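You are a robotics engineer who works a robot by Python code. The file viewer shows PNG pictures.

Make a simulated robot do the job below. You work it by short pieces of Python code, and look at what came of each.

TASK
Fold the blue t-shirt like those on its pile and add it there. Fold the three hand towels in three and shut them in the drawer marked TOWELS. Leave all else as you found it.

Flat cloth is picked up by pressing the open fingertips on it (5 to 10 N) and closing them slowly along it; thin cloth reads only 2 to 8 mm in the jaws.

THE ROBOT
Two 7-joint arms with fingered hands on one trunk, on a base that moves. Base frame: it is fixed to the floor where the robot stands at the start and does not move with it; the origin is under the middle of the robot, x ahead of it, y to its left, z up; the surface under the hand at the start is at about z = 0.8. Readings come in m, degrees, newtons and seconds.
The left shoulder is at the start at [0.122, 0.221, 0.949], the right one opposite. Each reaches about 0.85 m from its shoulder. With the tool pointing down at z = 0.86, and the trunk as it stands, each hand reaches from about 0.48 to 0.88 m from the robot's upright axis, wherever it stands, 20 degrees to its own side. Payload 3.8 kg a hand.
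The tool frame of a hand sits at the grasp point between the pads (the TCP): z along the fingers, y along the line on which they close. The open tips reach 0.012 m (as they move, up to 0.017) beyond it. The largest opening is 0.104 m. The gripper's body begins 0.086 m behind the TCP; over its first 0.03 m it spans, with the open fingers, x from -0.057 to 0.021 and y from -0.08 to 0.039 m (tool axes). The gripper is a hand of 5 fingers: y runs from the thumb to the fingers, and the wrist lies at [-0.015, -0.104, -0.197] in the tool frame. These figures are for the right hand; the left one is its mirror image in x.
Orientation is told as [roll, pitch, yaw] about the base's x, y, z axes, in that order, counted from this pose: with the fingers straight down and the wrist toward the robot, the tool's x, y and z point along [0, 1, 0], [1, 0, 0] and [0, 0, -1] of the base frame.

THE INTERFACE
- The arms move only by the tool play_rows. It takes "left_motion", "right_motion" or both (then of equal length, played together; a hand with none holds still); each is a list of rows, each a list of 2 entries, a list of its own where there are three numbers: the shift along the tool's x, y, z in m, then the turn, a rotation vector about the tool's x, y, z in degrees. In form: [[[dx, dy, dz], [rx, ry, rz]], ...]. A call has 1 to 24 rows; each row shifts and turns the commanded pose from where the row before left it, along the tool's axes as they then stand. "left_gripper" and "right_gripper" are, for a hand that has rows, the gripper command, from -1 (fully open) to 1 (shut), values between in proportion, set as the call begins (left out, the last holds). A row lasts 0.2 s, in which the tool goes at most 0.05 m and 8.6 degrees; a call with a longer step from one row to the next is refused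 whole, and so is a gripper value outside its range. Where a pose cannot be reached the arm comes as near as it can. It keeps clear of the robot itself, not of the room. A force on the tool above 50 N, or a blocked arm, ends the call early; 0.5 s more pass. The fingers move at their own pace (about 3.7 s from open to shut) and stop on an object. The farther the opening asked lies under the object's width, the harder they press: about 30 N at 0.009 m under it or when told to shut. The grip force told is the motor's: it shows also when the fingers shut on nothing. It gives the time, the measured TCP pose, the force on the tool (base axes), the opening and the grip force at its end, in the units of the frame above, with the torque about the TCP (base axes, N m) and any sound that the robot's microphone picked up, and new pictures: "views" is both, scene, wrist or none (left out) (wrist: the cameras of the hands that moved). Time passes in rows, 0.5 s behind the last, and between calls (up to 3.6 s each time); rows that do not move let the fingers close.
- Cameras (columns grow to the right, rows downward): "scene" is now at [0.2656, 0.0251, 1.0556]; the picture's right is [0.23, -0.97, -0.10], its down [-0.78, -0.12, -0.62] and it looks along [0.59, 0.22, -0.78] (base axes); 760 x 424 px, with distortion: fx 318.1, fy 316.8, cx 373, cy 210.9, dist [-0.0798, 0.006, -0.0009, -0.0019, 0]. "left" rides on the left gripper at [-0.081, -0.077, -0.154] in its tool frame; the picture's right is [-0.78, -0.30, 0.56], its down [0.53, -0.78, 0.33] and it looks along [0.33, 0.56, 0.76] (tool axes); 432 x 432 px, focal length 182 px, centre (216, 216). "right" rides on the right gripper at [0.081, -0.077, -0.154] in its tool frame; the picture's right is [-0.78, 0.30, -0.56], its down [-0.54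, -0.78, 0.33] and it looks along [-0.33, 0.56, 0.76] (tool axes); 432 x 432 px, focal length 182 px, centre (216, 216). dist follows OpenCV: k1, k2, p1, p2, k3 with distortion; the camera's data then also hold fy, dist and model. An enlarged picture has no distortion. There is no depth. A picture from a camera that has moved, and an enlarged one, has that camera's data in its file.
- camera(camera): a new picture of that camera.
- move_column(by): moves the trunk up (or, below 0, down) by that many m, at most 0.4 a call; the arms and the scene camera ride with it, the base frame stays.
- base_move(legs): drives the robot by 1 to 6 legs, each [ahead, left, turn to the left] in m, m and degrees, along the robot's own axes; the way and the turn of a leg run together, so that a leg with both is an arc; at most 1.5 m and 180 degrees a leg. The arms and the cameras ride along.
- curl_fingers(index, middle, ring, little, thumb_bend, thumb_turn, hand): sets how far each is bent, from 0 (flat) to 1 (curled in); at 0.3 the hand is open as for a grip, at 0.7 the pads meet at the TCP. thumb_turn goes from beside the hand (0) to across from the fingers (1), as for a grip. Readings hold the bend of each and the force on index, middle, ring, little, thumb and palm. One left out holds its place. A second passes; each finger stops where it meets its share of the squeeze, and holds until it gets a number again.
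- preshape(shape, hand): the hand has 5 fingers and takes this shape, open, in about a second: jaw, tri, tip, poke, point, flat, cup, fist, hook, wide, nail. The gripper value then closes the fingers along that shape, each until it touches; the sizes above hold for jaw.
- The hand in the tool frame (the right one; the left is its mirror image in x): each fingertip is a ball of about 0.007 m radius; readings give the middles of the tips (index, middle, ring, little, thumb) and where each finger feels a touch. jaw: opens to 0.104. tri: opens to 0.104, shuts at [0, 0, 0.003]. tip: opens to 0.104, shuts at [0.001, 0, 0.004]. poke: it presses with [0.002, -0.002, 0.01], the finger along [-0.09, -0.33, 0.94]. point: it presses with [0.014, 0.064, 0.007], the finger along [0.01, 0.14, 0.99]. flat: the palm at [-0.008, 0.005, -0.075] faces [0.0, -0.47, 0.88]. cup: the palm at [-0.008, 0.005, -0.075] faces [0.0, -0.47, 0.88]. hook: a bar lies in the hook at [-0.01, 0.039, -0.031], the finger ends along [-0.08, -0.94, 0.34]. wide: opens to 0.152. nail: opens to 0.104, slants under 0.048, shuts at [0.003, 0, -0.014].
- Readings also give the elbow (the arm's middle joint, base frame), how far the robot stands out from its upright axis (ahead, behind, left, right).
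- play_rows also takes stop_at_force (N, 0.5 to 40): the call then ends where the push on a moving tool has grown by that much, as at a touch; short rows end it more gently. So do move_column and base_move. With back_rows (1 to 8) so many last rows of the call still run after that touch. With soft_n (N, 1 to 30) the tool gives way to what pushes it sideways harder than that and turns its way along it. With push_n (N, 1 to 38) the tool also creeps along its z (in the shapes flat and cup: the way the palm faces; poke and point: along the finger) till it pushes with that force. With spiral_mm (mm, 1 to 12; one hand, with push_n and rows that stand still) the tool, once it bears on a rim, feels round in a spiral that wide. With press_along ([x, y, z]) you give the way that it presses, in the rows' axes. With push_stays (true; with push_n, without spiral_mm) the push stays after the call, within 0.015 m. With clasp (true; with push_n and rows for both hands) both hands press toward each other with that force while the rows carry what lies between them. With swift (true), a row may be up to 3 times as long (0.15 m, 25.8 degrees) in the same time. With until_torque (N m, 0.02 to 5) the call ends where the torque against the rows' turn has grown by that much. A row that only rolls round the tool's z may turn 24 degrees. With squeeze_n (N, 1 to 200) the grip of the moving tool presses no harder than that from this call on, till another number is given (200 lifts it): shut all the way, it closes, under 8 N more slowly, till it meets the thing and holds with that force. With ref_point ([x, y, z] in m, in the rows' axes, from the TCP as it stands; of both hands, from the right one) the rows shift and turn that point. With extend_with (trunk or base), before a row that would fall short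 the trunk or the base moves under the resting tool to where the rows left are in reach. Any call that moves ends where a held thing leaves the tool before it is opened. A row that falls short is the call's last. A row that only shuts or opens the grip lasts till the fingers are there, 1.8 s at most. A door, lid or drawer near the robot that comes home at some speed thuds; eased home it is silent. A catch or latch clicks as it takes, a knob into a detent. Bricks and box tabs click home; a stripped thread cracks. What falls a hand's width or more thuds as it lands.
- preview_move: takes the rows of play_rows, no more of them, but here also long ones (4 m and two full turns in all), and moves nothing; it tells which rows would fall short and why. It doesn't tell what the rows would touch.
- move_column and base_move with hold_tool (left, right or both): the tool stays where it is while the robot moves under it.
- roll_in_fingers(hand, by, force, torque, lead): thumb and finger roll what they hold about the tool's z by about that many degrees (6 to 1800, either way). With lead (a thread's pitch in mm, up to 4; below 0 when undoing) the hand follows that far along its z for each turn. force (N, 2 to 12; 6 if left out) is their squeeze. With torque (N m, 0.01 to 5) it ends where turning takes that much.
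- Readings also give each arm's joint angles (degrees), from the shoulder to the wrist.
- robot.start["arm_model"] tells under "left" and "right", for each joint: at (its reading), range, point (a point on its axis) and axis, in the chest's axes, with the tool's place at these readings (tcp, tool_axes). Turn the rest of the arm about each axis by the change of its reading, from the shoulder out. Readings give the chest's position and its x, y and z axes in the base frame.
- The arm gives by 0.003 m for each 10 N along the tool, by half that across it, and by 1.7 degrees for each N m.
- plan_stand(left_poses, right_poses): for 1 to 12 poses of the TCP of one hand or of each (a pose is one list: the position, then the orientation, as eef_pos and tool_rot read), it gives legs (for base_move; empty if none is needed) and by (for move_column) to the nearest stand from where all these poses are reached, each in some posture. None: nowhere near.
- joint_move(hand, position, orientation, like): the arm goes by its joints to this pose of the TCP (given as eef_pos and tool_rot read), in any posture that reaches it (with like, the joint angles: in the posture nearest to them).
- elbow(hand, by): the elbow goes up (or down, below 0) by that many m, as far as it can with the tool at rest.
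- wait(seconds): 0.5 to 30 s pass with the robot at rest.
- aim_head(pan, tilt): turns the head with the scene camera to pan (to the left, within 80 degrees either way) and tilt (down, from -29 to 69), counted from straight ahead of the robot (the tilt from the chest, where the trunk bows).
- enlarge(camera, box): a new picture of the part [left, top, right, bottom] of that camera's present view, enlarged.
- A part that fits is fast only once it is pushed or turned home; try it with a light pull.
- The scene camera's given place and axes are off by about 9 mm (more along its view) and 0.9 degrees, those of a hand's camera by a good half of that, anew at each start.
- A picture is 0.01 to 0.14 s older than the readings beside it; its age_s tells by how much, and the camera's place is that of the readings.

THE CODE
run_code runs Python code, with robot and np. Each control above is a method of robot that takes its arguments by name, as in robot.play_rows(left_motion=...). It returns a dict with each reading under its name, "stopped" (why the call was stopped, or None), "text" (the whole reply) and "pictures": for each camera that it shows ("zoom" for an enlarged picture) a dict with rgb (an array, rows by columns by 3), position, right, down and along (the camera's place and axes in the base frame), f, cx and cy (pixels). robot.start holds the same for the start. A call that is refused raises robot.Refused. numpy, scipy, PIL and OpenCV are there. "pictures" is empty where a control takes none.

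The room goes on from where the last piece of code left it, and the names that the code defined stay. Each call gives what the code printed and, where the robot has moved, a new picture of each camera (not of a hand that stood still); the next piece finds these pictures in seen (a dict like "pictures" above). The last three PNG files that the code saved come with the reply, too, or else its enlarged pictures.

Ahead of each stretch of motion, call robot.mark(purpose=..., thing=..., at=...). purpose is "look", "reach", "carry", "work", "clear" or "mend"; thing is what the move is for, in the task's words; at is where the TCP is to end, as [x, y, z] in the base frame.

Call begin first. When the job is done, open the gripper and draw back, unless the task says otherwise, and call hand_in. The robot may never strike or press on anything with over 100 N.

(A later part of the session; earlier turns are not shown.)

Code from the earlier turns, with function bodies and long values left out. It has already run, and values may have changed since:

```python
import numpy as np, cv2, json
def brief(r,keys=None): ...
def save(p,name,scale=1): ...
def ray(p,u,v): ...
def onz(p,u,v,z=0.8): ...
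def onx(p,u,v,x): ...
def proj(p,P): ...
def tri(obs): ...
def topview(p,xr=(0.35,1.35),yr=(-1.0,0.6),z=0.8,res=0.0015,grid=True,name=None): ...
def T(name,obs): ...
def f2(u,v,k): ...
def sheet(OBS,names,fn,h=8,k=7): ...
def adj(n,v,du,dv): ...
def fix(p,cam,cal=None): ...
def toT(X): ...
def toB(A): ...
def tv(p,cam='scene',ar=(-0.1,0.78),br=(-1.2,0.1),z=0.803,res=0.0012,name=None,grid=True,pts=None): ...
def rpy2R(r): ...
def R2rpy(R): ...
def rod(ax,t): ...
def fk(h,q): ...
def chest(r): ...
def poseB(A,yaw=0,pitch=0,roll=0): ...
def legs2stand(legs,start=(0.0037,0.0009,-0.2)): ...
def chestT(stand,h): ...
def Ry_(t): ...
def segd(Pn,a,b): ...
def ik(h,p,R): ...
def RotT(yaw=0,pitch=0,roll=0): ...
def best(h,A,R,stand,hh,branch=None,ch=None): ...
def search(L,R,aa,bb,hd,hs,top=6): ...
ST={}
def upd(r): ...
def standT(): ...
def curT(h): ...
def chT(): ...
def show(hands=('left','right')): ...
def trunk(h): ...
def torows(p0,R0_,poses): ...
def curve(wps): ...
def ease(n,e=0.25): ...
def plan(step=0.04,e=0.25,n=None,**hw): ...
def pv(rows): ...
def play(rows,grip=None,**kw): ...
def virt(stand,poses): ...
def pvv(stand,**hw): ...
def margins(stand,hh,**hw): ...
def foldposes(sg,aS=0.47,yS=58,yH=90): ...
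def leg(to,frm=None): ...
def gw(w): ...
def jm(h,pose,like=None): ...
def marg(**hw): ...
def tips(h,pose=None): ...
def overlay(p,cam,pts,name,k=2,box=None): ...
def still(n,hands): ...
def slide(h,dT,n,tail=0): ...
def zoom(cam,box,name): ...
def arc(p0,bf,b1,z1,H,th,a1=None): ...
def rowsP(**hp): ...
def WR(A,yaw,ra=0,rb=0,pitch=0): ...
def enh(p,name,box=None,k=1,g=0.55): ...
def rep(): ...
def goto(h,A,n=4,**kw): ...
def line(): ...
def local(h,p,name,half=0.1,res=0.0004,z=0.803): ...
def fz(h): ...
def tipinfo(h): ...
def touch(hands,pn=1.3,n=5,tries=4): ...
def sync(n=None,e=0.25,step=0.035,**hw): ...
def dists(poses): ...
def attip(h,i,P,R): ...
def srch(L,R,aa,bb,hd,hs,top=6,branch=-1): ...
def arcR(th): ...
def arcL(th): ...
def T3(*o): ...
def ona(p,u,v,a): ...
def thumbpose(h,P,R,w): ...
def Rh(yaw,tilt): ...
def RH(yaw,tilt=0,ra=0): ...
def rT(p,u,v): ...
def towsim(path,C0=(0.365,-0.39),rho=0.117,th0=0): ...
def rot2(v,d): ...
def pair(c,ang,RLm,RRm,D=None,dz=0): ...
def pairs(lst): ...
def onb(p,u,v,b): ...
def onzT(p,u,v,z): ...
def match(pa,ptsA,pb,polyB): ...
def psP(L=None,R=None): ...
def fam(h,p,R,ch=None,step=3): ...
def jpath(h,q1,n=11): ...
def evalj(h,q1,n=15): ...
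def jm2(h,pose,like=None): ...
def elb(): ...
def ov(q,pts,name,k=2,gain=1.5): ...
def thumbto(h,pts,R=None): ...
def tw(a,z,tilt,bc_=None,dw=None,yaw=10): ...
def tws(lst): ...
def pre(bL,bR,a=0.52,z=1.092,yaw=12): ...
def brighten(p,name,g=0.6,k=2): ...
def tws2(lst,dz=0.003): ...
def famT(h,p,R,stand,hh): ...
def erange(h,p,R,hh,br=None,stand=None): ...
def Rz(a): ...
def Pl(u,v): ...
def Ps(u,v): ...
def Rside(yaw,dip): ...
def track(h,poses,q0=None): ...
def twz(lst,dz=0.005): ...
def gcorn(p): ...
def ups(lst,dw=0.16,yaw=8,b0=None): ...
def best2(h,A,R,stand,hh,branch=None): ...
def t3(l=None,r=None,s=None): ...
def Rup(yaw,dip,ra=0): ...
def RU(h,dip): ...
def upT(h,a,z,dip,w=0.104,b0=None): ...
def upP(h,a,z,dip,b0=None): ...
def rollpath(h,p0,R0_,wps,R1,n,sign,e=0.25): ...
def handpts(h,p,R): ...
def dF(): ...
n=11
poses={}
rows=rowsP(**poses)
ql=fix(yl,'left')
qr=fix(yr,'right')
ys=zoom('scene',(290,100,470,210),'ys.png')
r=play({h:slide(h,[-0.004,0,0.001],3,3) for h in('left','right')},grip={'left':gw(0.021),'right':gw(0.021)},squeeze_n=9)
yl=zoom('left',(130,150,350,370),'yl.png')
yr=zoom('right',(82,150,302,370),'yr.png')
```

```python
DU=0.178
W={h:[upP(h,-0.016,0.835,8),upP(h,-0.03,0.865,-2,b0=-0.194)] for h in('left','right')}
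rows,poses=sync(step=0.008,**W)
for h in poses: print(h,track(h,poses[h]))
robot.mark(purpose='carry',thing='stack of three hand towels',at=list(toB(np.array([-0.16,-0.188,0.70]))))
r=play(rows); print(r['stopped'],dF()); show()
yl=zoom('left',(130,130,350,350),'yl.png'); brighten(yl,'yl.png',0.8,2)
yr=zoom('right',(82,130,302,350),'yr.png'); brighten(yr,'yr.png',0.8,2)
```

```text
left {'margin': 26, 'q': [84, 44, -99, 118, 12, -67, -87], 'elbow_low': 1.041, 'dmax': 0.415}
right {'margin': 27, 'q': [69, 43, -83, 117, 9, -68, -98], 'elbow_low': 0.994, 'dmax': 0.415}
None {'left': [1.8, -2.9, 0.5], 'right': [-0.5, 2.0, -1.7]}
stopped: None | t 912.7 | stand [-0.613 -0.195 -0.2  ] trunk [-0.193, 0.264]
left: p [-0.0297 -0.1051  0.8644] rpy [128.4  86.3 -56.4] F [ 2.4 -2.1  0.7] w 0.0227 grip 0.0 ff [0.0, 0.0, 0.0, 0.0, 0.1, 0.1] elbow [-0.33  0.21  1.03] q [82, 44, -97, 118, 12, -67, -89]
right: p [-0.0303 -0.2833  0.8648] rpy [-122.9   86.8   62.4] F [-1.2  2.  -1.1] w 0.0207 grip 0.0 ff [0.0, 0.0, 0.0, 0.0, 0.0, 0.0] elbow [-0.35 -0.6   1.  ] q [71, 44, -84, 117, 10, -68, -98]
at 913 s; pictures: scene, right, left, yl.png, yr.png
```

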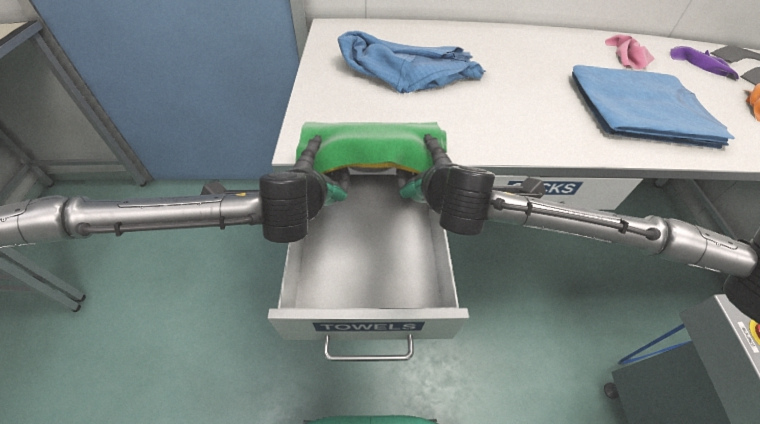

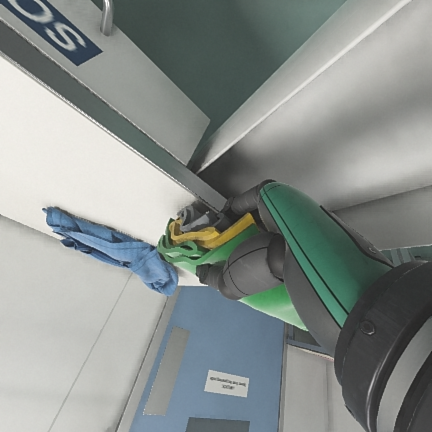

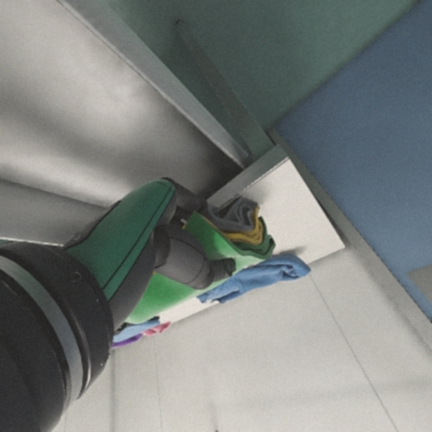

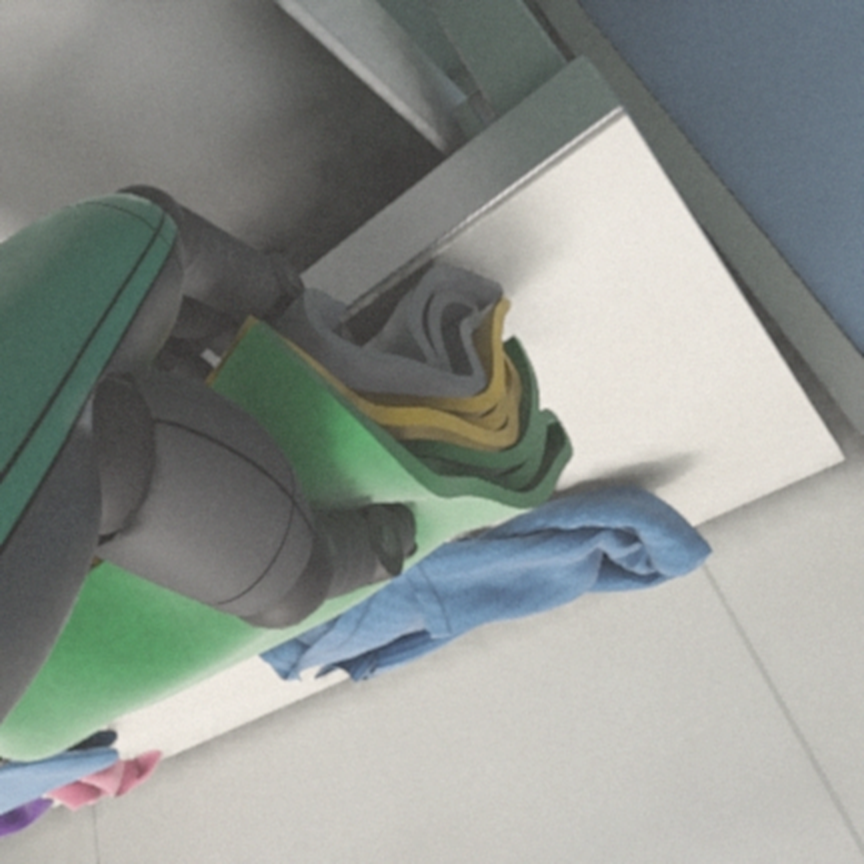

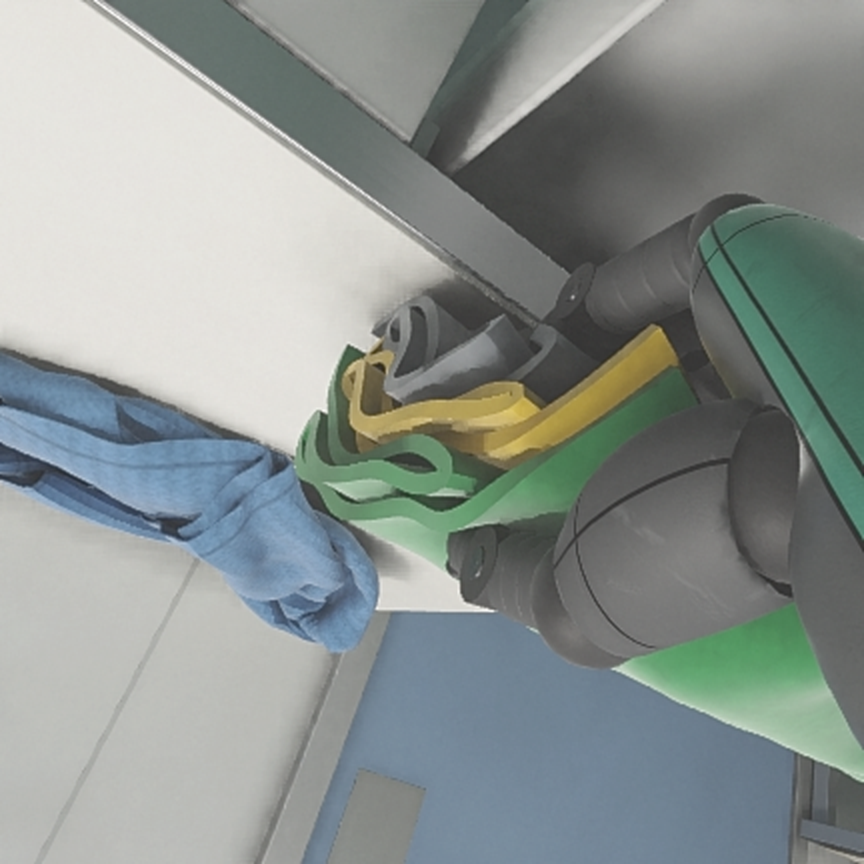

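```python
W={h:[upP(h,-0.07,0.868,-3,b0=-0.191),upP(h,-0.105,0.85,-2,b0=-0.189)] for h in('left','right')}
rows,poses=sync(step=0.010,**W)
for h in poses: print(h,track(h,poses[h]))
print(pv(rows)['text'][:150])
r=play(rows,grip={'left':gw(0.016),'right':gw(0.016)},squeeze_n=8); print(r['stopped'],dF()); show()
yl=zoom('left',(130,130,350,350),'yl.png'); brighten(yl,'yl.png',0.8,2)
yr=zoom('right',(82,130,302,350),'yr.png'); brighten(yr,'yr.png',0.8,2)
ys=zoom('scene',(250,110,510,290),'ys.png'); brighten(ys,'ys.png',0.8,1.5)
```

```text
left {'margin': 14, 'q': [82, 48, -105, 130, 4, -75, -81], 'elbow_low': 1.036, 'dmax': 0.368}
right {'margin': 15, 'q': [67, 46, -90, 129, 1, -77, -91], 'elbow_low': 0.987, 'dmax': 0.369}
every row is in reach
left fingertips at the last pose, as now bent (base frame): [[0.31, 0.09, 0.832], [0.312, 0.073, 0.833], [0.31, 0.056, 0.833], [
None {'left': [2.1, -2.1, 0.6], 'right': [-0.5, 1.1, -1.5]}
stopped: None | t 915.2 | stand [-0.613 -0.195 -0.2  ] trunk [-0.193, 0.264]
left: p [-0.1057 -0.1     0.8495] rpy [129.9  86.1 -55.3] F [ 2.6 -1.3  0.8] w 0.0204 grip 7.7 ff [0.0, 0.0, 0.1, 0.1, 0.1, 0.1] elbow [-0.35  0.23  1.02] q [78, 48, -102, 130, 3, -75, -83]
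right: p [-0.1048 -0.2771  0.8502] rpy [-131.1   86.    53.6] F [-1.2  1.1 -0.9] w 0.0207 grip 7.6 ff [0.0, 0.0, 0.1, 0.1, 0.0, 0.0] elbow [-0.37 -0.61  0.98] q [66, 46, -89, 129, 0, -77, -91]
at 918 s; pictures: scene, right, left, yl.png, yr.png, ys.png
```

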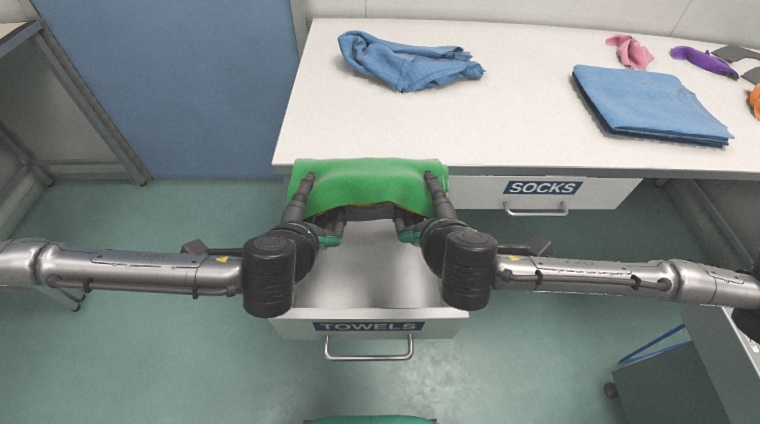

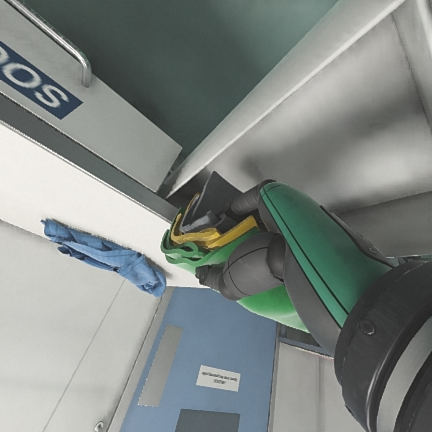

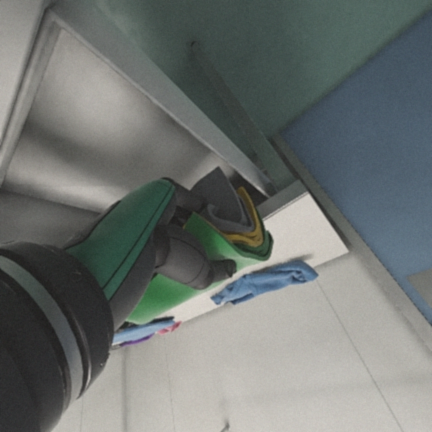

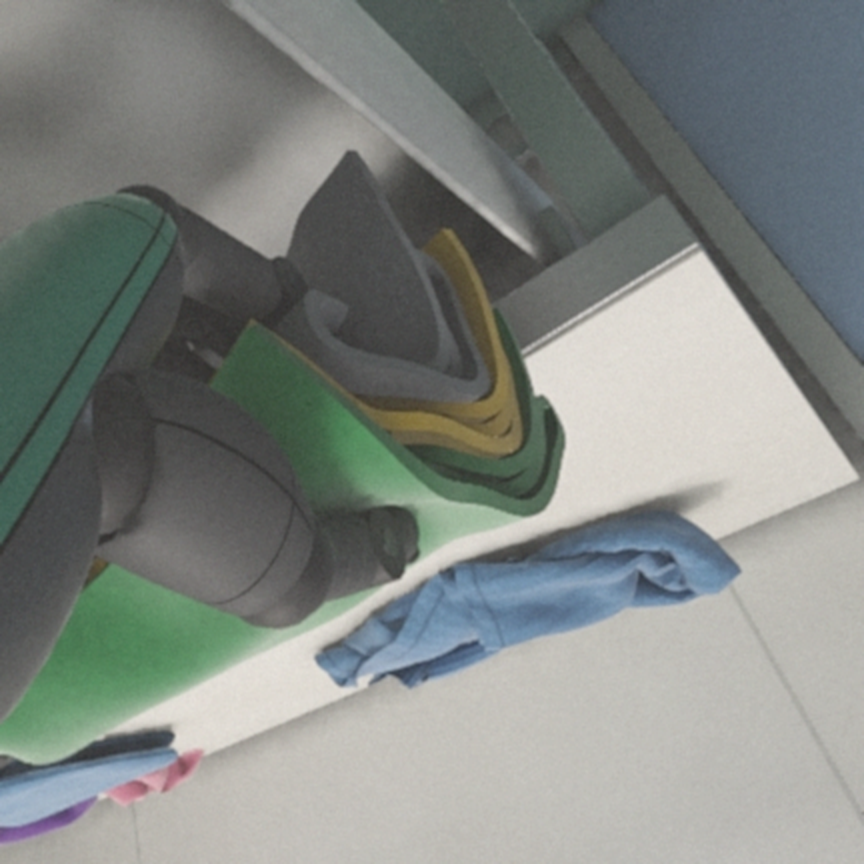

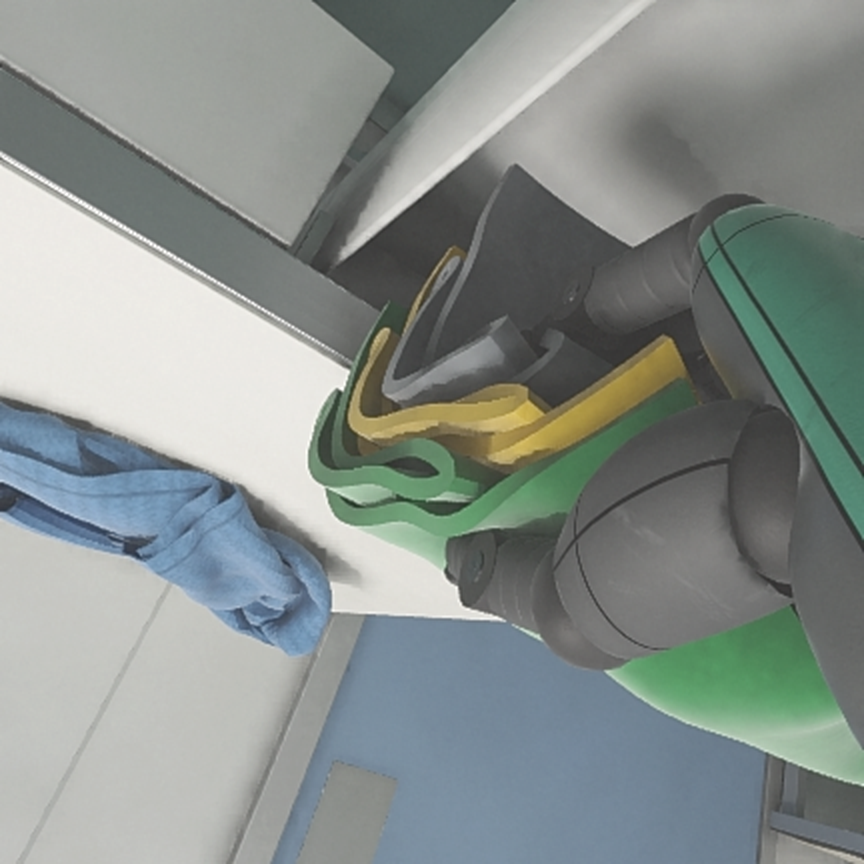

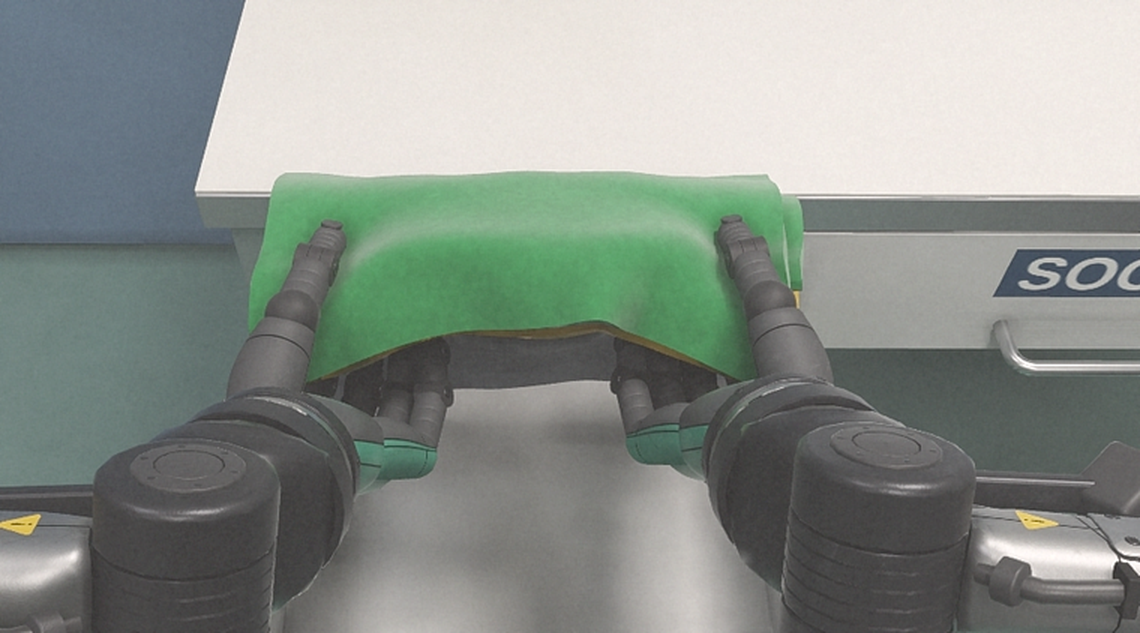

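```python
ql=fix(yl,'left'); qr=fix(yr,'right'); qs=fix(ys,'scene')
for b_ in(-0.305,-0.312):
    print(b_,[(n_,onb(qr,u/2,v/2,b_)[[0,2]].round(3).tolist()) for n_,(u,v) in [('grey tail',(515,165)),('yel tail',(457,248)),('green tail',(390,300)),('green f2',(335,392)),('bulge',(310,450))]])
for b_ in(-0.066,-0.073):
    print(b_,[(n_,onb(ql,u/2,v/2,b_)[[0,2]].round(3).tolist()) for n_,(u,v) in [('grey tail',(353,152)),('yel tail',(447,228)),('green tail',(500,308)),('green f2',(545,397)),('bulge',(563,440))]])
match(qr,[(560/2,197/2),(620/2,237/2)],qs,np.array([(200,385),(450,388),(615,380),(800,380)])/1.5)
print('tail mid',[ona(qs,530/1.5,383/1.5,a_) for a_ in(-0.09,-0.10,-0.11)])
print('sides',[onzT(qs,u/1.5,v/1.5,0.86).tolist() for u,v in[(275,178),(250,290),(768,178),(802,205),(803,280)]])
print('drawer',[onzT(qs,u/1.5,v/1.5,0.8).tolist() for u,v in[(195,190)]])
sc=fix(seen['scene'],'scene'); print([onzT(sc,u,v,0.767).tolist() for u,v in[(268,309),(468,309)]])
```

```text
-0.305 [('grey tail', [-0.101, 0.762]), ('yel tail', [-0.083, 0.788]), ('green tail', [-0.043, 0.794]), ('green f2', [-0.03, 0.828]), ('bulge', [-0.033, 0.85])]
-0.312 [('grey tail', [-0.117, 0.778]), ('yel tail', [-0.101, 0.801]), ('green tail', [-0.065, 0.806]), ('green f2', [-0.054, 0.837]), ('bulge', [-0.056, 0.857])]
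-0.066 [('grey tail', [-0.113, 0.777]), ('yel tail', [-0.063, 0.782]), ('green tail', [-0.049, 0.811]), ('green f2', [-0.049, 0.846]), ('bulge', [-0.052, 0.861])]
-0.073 [('grey tail', [-0.096, 0.759]), ('yel tail', [-0.04, 0.765]), ('green tail', [-0.024, 0.798]), ('green f2', [-0.024, 0.836]), ('bulge', [-0.028, 0.853])]
(280.0, 98.5) [482. 253.] (array([-0.1088, -0.2906,  0.7682]), [0.0, 0.0])
(310.0, 118.5) [441. 253.] (array([-0.1013, -0.2595,  0.7576]), [0.0002, 0.0002])
tail mid [array([-0.09  , -0.1887,  0.7394]), array([-0.1   , -0.1886,  0.7531]), array([-0.11  , -0.1886,  0.7668])]
sides [[-0.054, -0.063, 0.86], [-0.127, -0.063, 0.86], [-0.052, -0.306, 0.86], [-0.071, -0.32, 0.86], [-0.12, -0.313, 0.86]]
drawer [[-0.0, -0.0, 0.8]]
[[-0.278, -0.037, 0.767], [-0.279, -0.338, 0.767]]
at 918 s; pictures: none, as the robot has not moved
```

```python
bd=-0.1865
W={h:[upP(h,-0.092,0.805,-1,b0=bd),upP(h,-0.075,0.765,0,b0=bd),upP(h,-0.073,0.756,1,b0=bd)] for h in('left','right')}
rows,poses=sync(step=0.009,**W)
for h in poses: print(h,track(h,poses[h]))
print(pv(rows)['text'][:50])
r=play(rows); print(r['stopped'],dF()); show()
yl=zoom('left',(130,110,350,330),'yl.png'); brighten(yl,'yl.png',0.7,2)
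yr=zoom('right',(82,110,302,330),'yr.png'); brighten(yr,'yr.png',0.7,2)
ys=zoom('scene',(250,130,510,310),'ys.png'); brighten(ys,'ys.png',0.8,1.5)
```

```text
left {'margin': 14, 'q': [76, 49, -100, 130, 2, -75, -84], 'elbow_low': 0.984, 'dmax': 0.392}
right {'margin': 16, 'q': [66, 46, -90, 128, 0, -77, -90], 'elbow_low': 0.956, 'dmax': 0.398}
every row is in reach
left fingertips at the last 
None {'left': [1.9, -2.9, 0.4], 'right': [-0.6, 2.0, -1.3]}
stopped: None | t 920.6 | stand [-0.613 -0.195 -0.2  ] trunk [-0.193, 0.264]
left: p [-0.0722 -0.0975  0.7556] rpy [  79.5   87.  -105.5] F [ 2.5 -2.1  0.6] w 0.0205 grip 8.0 ff [0.0, 0.0, 0.1, 0.1, 0.0, 0.0] elbow [-0.35  0.2   0.99] q [72, 43, -104, 113, -2, -64, -80]
right: p [-0.0732 -0.2754  0.7553] rpy [-78.7  86.7 106.3] F [-1.4  2.1 -0.7] w 0.0206 grip 7.7 ff [0.0, 0.0, 0.1, 0.0, 0.0, 0.0] elbow [-0.37 -0.58  0.96] q [61, 41, -92, 112, -4, -65, -88]
at 921 s; pictures: scene, right, left, yl.png, yr.png, ys.png
```

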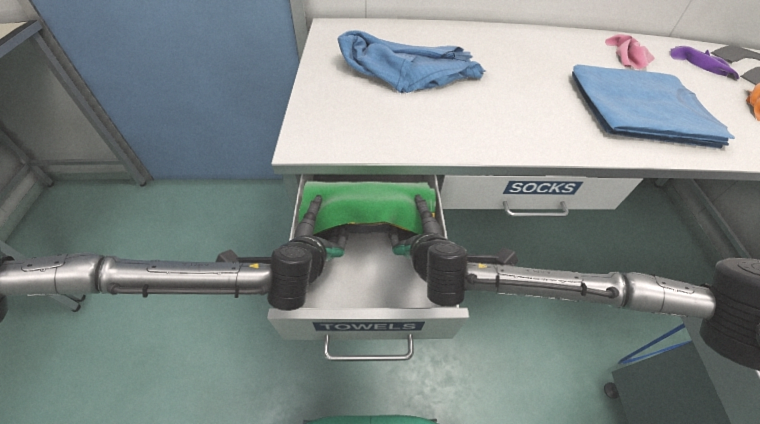

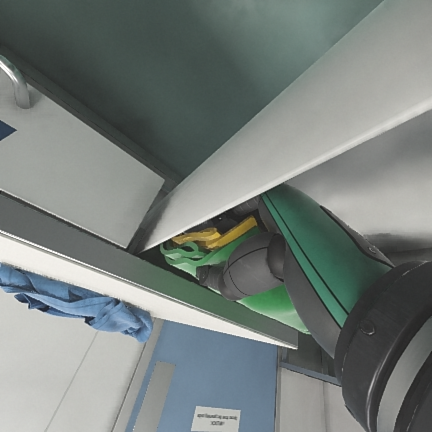

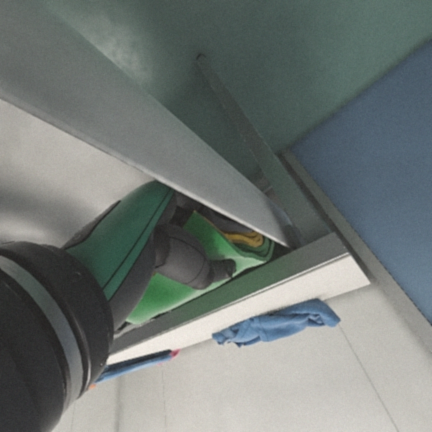

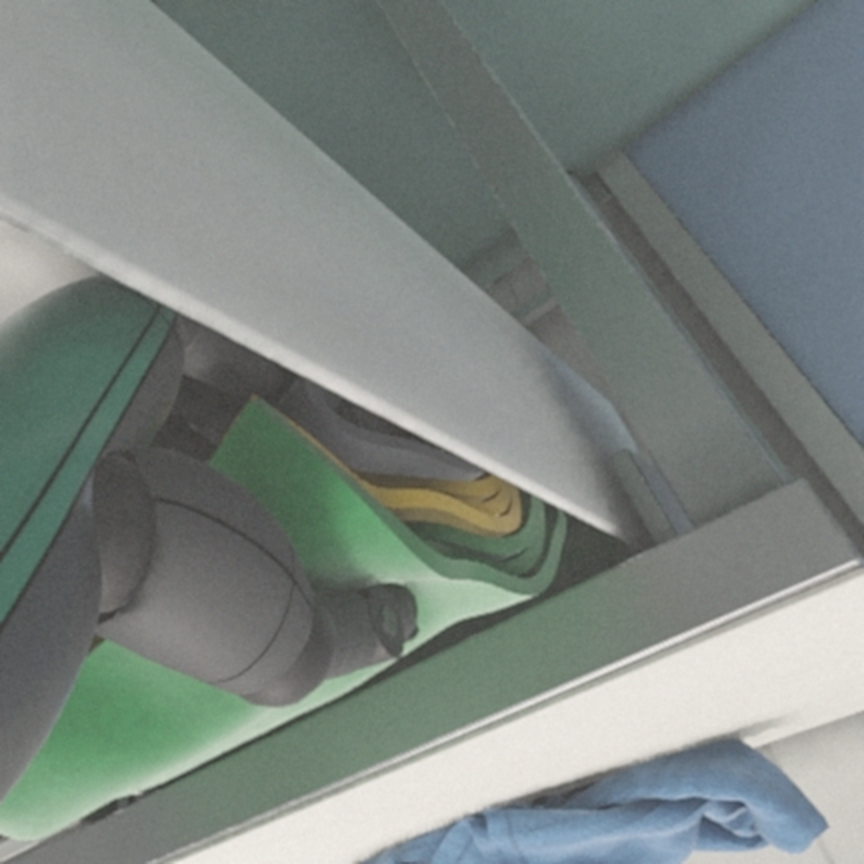

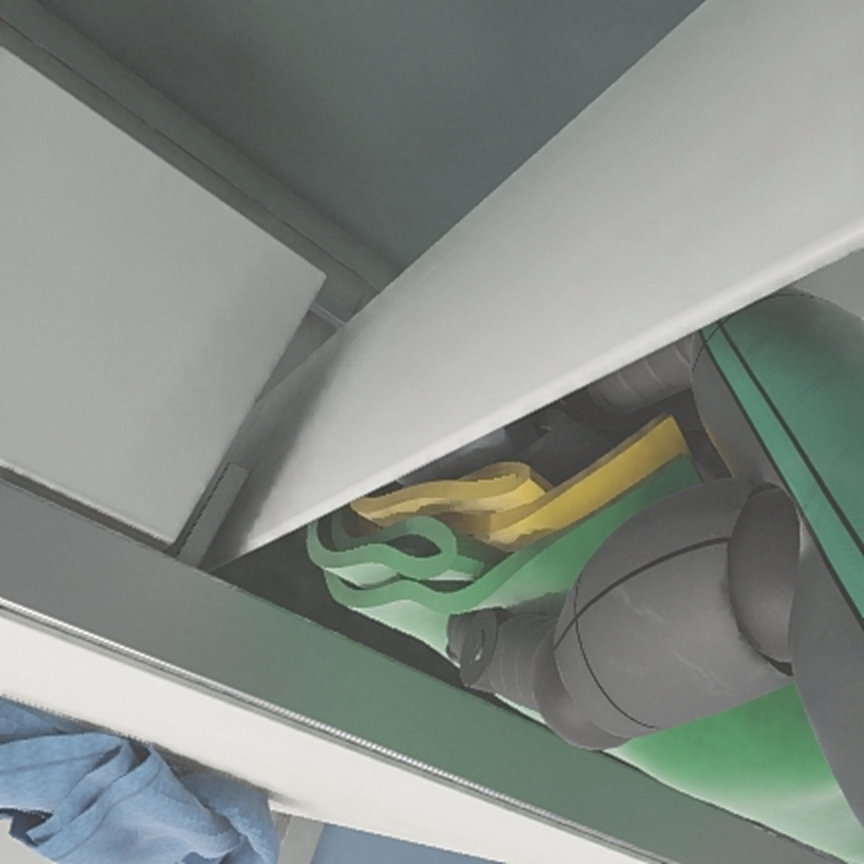

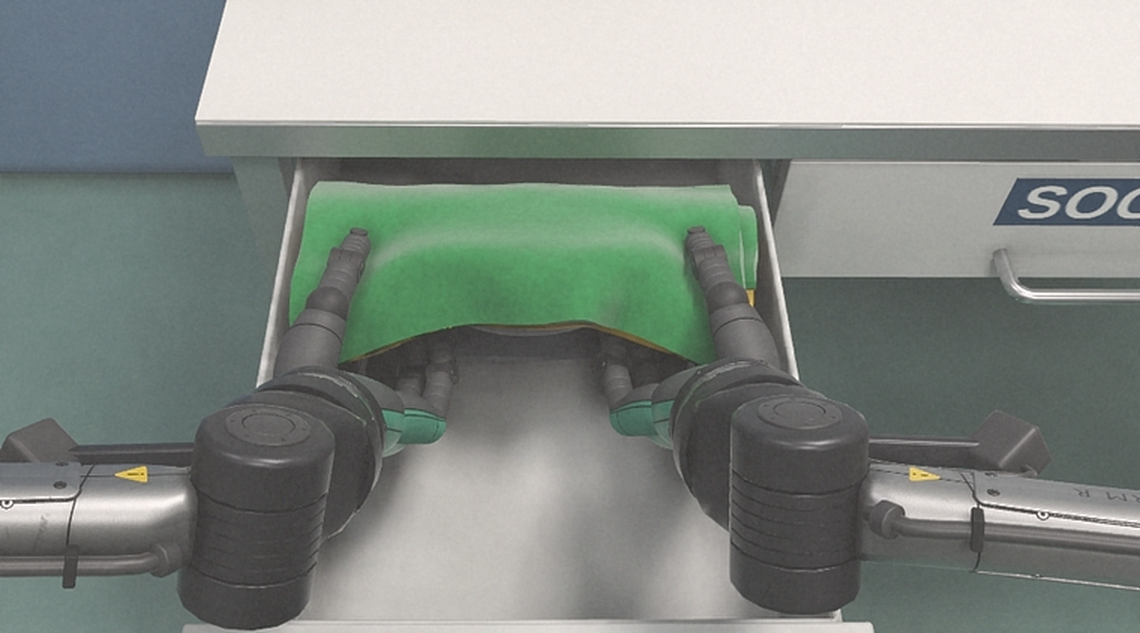

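```python
qs=fix(ys,'scene'); print([onzT(qs,530/1.5,360/1.5,z).tolist() for z in(0.663,0.67,0.68)])
W={h:[upP(h,-0.080,0.747,2,b0=bd),upP(h,-0.097,0.737,7,b0=bd),upP(h,-0.115,0.726,15,b0=bd)] for h in('left','right')}
rows,poses=sync(step=0.006,**W)
for h in poses: print(h,track(h,poses[h]))
r=play(rows); print(r['stopped'],dF()); show()
yl=zoom('left',(130,110,350,330),'yl.png'); brighten(yl,'yl.png',0.7,2)
yr=zoom('right',(82,110,302,330),'yr.png'); brighten(yr,'yr.png',0.7,2)
ys=zoom('scene',(280,170,460,290),'ys.png'); brighten(ys,'ys.png',0.7,1.5)
```

```text
[[-0.072, -0.189, 0.663], [-0.076, -0.189, 0.67], [-0.083, -0.189, 0.68]]
left {'margin': 27, 'q': [75, 44, -106, 117, 15, -64, -85], 'elbow_low': 0.994, 'dmax': 0.393}
right {'margin': 29, 'q': [62, 42, -92, 115, 13, -68, -94], 'elbow_low': 0.954, 'dmax': 0.398}
None {'left': [1.2, -1.6, 0.2], 'right': [-0.3, 1.6, -1.0]}
stopped: None | t 923.0 | stand [-0.613 -0.195 -0.2  ] trunk [-0.193, 0.264]
left: p [-0.1155 -0.0972  0.7265] rpy [  11.9   75.  -173.2] F [ 1.8 -0.8  0.4] w 0.0213 grip 7.6 ff [0.1, 0.0, 0.1, 0.2, 0.1, 0.0] elbow [-0.35  0.21  1.  ] q [74, 44, -105, 117, 15, -65, -86]
right: p [-0.1149 -0.2758  0.7268] rpy [-11.4  75.3 174.3] F [-1.   1.6 -0.4] w 0.0208 grip 7.5 ff [0.1, 0.0, 0.0, 0.0, 0.0, 0.1] elbow [-0.37 -0.59  0.96] q [61, 42, -92, 116, 12, -68, -95]
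at 923 s; pictures: scene, right, left, yl.png, yr.png, ys.png
```

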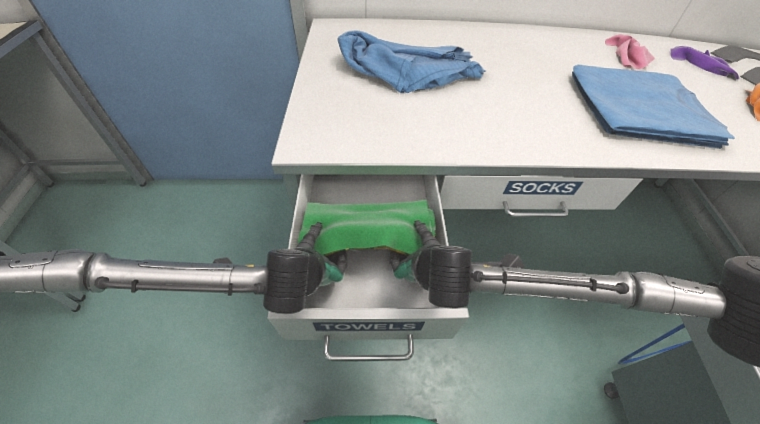

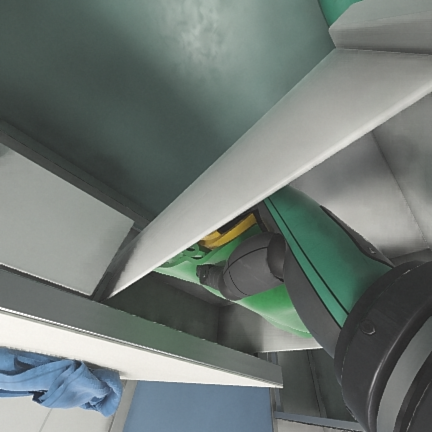

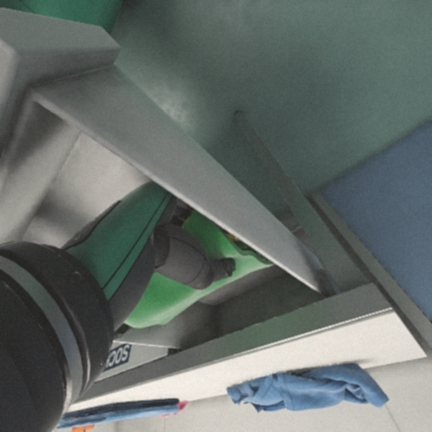

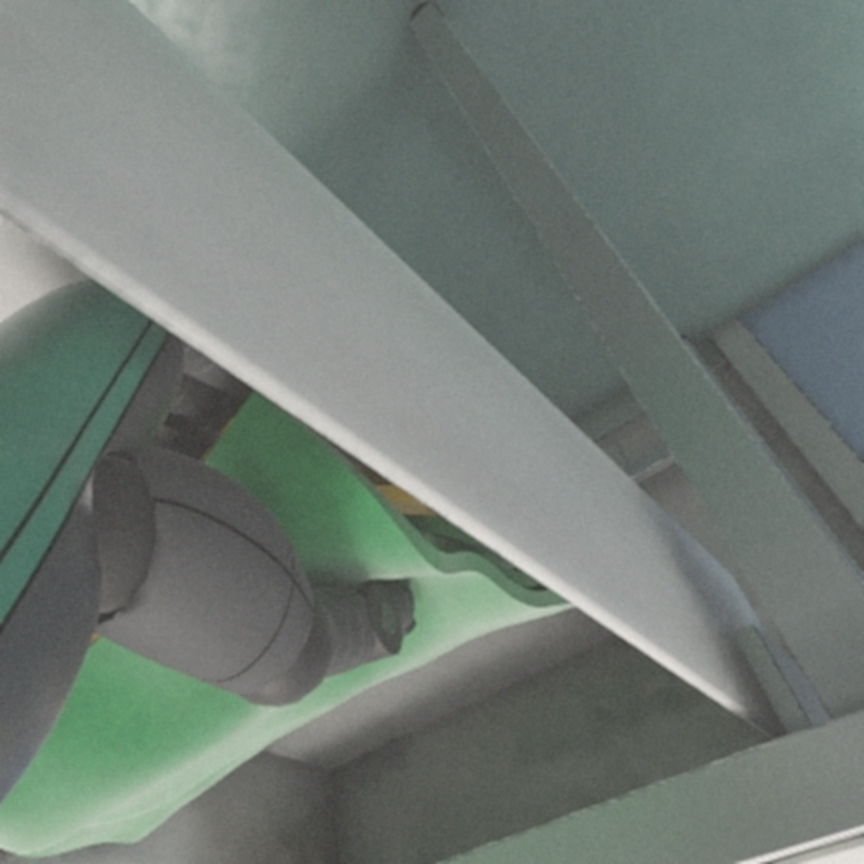

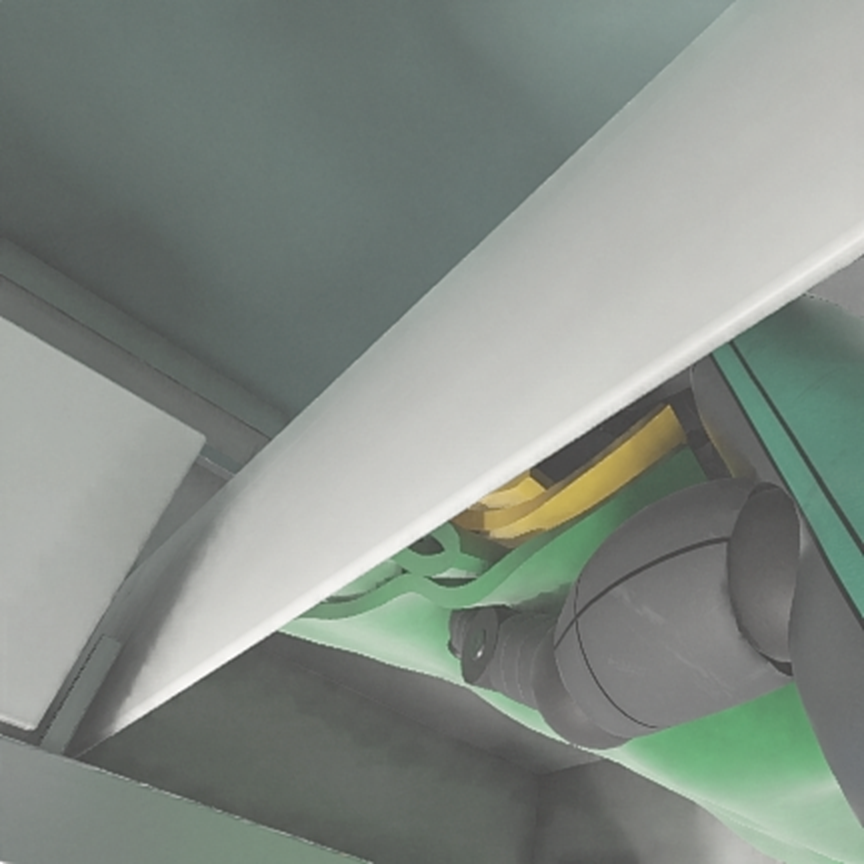

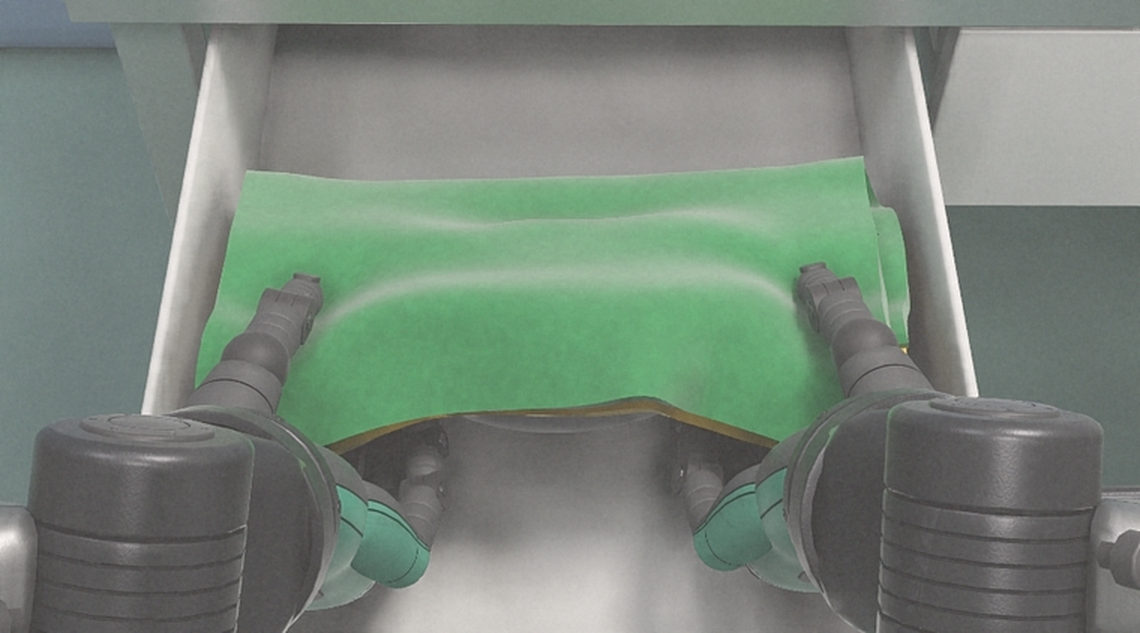

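```python
W={h:[upP(h,-0.136,0.711,26,b0=bd),upP(h,-0.150,0.699,34,b0=bd),upP(h,-0.155,0.692,37,b0=bd)] for h in('left','right')}
rows,poses=sync(step=0.006,**W)
for h in poses: print(h,track(h,poses[h]))
r=play(rows,stop_at_force=5); print(r['stopped'],dF()); show()
for h in('left','right'): print(np.round(tips(h),3).tolist())
ys=zoom('scene',(270,180,470,320),'ys.png'); brighten(ys,'ys.png',0.7,1.5)
```

```text
left {'margin': 27, 'q': [76, 44, -106, 117, 20, -65, -87], 'elbow_low': 1.005, 'dmax': 0.389}
right {'margin': 28, 'q': [62, 42, -91, 116, 17, -69, -97], 'elbow_low': 0.962, 'dmax': 0.395}
STOPPED stopped in row 9 (left hand): the force on the tool changed by as much as was asked; the commanded pose now lies on the row's line, as far along as the tool got
stopped in row 9 (left hand): the force on the tool changed by as much as was asked; the commanded pose now lies on the row's line, as far along as the tool got {'left': [1.3, -0.2, 3.3], 'right': [0.4, 0.3, 2.4]}
stopped: stopped in row 9 (left hand): the force on the tool changed by as much as was asked; the commanded pose now lies on the row's line, as far along as the tool got | t 926.6 | stand [-0.613 -0.195 -0.2  ] trunk [-0.192, 0.264]
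left: p [-0.1532 -0.0977  0.6954] rpy [  5.8  54.  179.8] F [1.8 0.6 3.5] w 0.0215 grip 7.8 ff [0.1, 2.7, 0.1, 0.0, 0.0, 0.1] elbow [-0.34  0.2   1.01] q [77, 43, -103, 114, 44, -65, -100]
right: p [-0.1546 -0.2745  0.6945] rpy [  -5.4   53.8 -179.5] F [-0.3  0.4  3. ] w 0.0209 grip 8.0 ff [0.0, 2.3, 0.0, 0.0, 0.1, 0.1] elbow [-0.36 -0.58  0.97] q [65, 40, -90, 113, 40, -72, -105]
[[-0.159, -0.092, 0.677], [-0.161, -0.108, 0.677], [-0.168, -0.124, 0.68], [-0.174, -0.139, 0.693], [-0.139, -0.099, 0.71]]
[[-0.161, -0.28, 0.676], [-0.163, -0.263, 0.678], [-0.167, -0.247, 0.681], [-0.176, -0.233, 0.693], [-0.141, -0.273, 0.708]]
at 927 s; pictures: scene, right, left, ys.png
```

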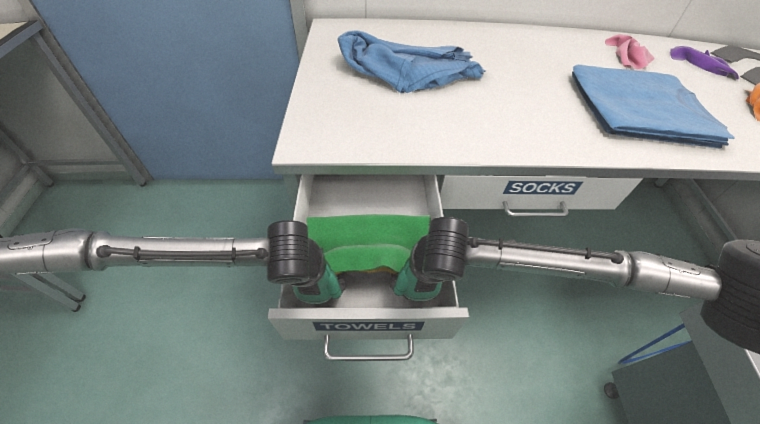

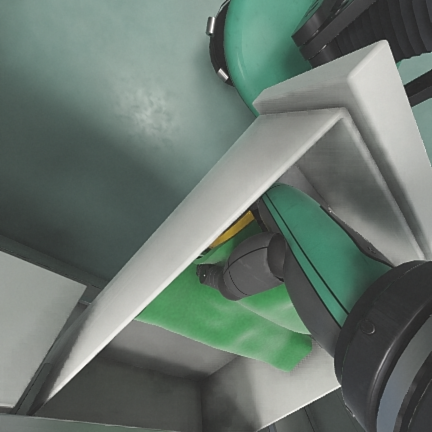

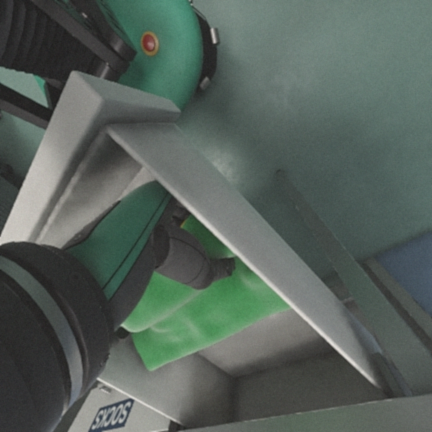

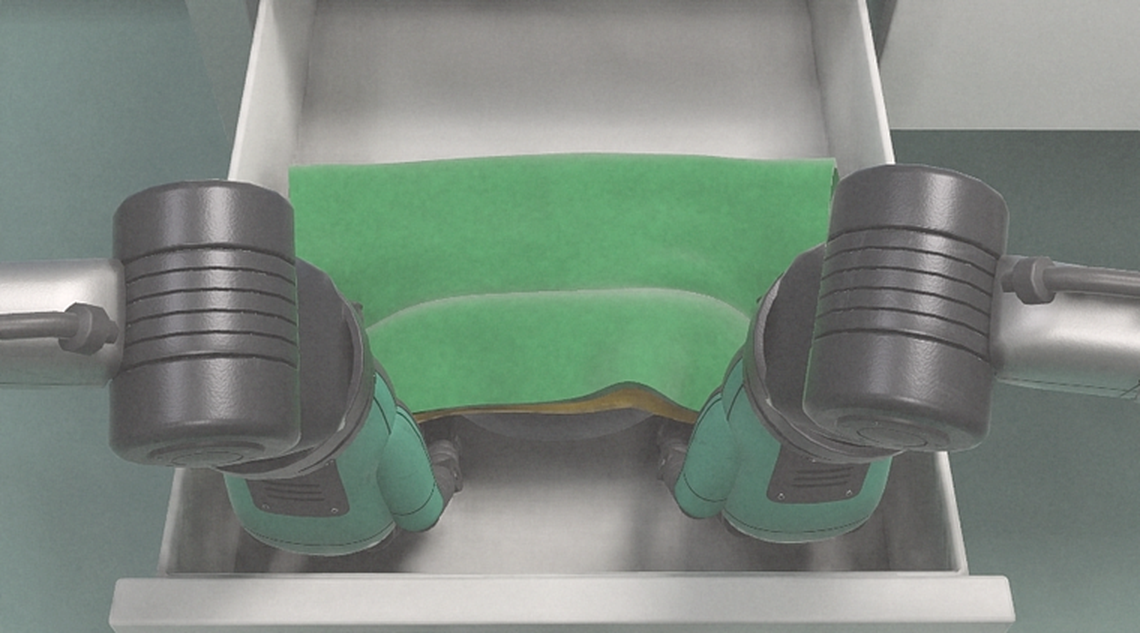

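```python
for h in('left','right'):
    p,R=curT(h); t=ST[h+'_touch']; print(h,t,[np.round(p+R@np.array(x),4) for x in t if x is not None], ST[h+'_fingertips'])
qs=fix(ys,'scene'); print('front wall inner top',onzT(qs,560/1.5,577/1.5,0.767),'far fold',onzT(qs,560/1.5,155/1.5,0.725),'near edge',onzT(qs,520/1.5,405/1.5,0.71))
```

```text
left [None, [0.011, 0.0387, -0.0016], None, None, None] [array([-0.1782, -0.1084,  0.6657])] [[-0.0061, 0.0186, 0.0052], [0.0103, 0.0194, 0.0051], [0.0265, 0.0211, -0.0008], [0.0427, 0.0143, -0.0114], [0.0005, -0.0202, 0.0035]]
right [None, [-0.0105, 0.038, -0.001], None, None, None] [array([-0.1788, -0.2644,  0.665 ])] [[0.0058, 0.0187, 0.0047], [-0.0111, 0.018, 0.0036], [-0.0281, 0.018, 0.0008], [-0.043, 0.0136, -0.0118], [-0.0013, -0.019, 0.0035]]
front wall inner top [-0.277 -0.187  0.767] far fold [-0.068 -0.187  0.725] near edge [-0.185 -0.17   0.71 ]
at 927 s; pictures: none, as the robot has not moved
```

```python
def lowest(w,dip,zt):
    th=np.radians(np.interp(w,[0.021,0.1],[52,18])); d=np.radians(dip)
    tipz=zt-(w+0.017)*np.cos(d); dz=-(0.0165*np.sin(th))*np.cos(d)+0.0165*np.cos(th)*np.sin(d)
    return min(tipz-0.007,tipz+dz-0.008)
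print(lowest(0.021,36,0.709))
n=12; ws=np.minimum(0.021+0.006*np.arange(1,n+1),0.086); prev=36; poses={'left':[],'right':[]}; log=[]
for i,w in enumerate(ws):
    zt=0.710-0.005*min(1,(i+1)/6); wl_=min(w+0.004,0.086)
    d=next(d for d in np.arange(prev,90,0.5) if lowest(wl_,d,zt)>=0.668); d=min(d,prev+8.3); prev=d; log.append((round(w,3),d))
    for h in poses: poses[h].append(upT(h,-0.140,zt,d,w=w+0.002,b0=bd))
print(log)
rows=rowsP(**poses)
for h in poses: print(h,track(h,poses[h]))
print(pv(rows)['text'][:60])
```

```text
0.6657093378427715
[(np.float64(0.027), 44.3), (np.float64(0.033), np.float64(52.3)), (np.float64(0.039), np.float64(57.3)), (np.float64(0.045), np.float64(61.8)), (np.float64(0.051), np.float64(64.8)), (np.float64(0.057), np.float64(67.8)), (np.float64(0.063), np.float64(69.3)), (np.float64(0.069), np.float64(70.8)), (np.float64(0.075), np.float64(71.8)), (np.float64(0.081), np.float64(73.3)), (np.float64(0.086), np.float64(73.3)), (np.float64(0.086), np.float64(73.3))]
left {'margin': 33, 'q': [79, 42, -101, 111, 56, -67, -107], 'elbow_low': 1.017, 'dmax': 0.469}
right {'margin': 25, 'q': [70, 31, -84, 92, 82, -90, -126], 'elbow_low': 0.972, 'dmax': 0.474}
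every row is in reach
left fingertips at the last pose, as n
at 928 s; pictures: scene
```

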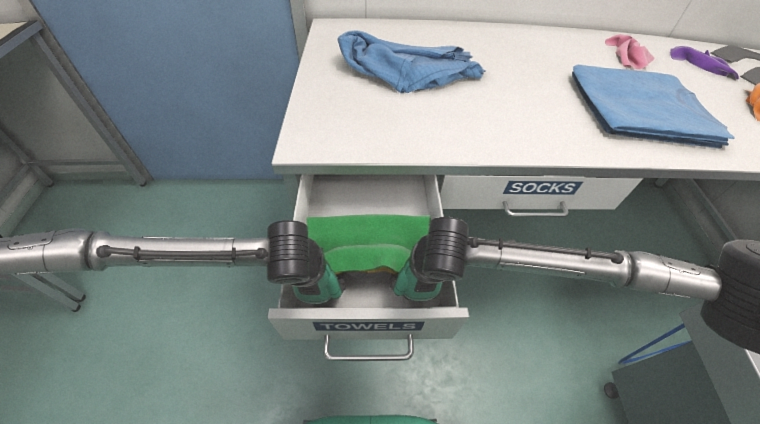

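```python
robot.mark(purpose='clear',thing='stack of three hand towels',at=list(toB(poses['right'][-1][0])))
r=play(rows,grip={'left':gw(0.086),'right':gw(0.086)}); print(r['stopped'],dF()); show()
for h in('left','right'): print(np.round(tips(h),3).tolist())
ys=zoom('scene',(270,180,470,320),'ys.png'); brighten(ys,'ys.png',0.7,1.5)
yl=zoom('left',(110,130,350,370),'yl.png'); brighten(yl,'yl.png',0.7,2)
yr=zoom('right',(82,130,322,370),'yr.png'); brighten(yr,'yr.png',0.7,2)
```

```text
None {'left': [-0.6, -1.6, 2.8], 'right': [-0.0, 1.6, 2.0]}
stopped: None | t 930.7 | stand [-0.613 -0.195 -0.2  ] trunk [-0.192, 0.264]
left: p [-0.1905 -0.094   0.693 ] rpy [  2.8  17.1 175.5] F [-0.  -0.8  3. ] w 0.0863 grip 0.1 ff [0.1, 0.1, 0.0, 0.0, 0.1, 0.0] elbow [-0.31  0.17  1.01] q [79, 34, -96, 94, 89, -82, -126]
right: p [-0.1893 -0.2795  0.6933] rpy [  -2.9   16.8 -176. ] F [-0.7  1.7  2.6] w 0.0868 grip 0.2 ff [0.0, 0.0, 0.0, 0.0, 0.0, 0.0] elbow [-0.32 -0.54  0.98] q [69, 31, -83, 92, 81, -91, -125]
[[-0.236, -0.085, 0.674], [-0.238, -0.101, 0.675], [-0.241, -0.117, 0.679], [-0.246, -0.132, 0.695], [-0.138, -0.1, 0.708]]
[[-0.236, -0.289, 0.675], [-0.238, -0.272, 0.676], [-0.24, -0.256, 0.679], [-0.245, -0.241, 0.695], [-0.137, -0.275, 0.707]]
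at 931 s; pictures: scene, right, left, ys.png, yl.png, yr.png
```

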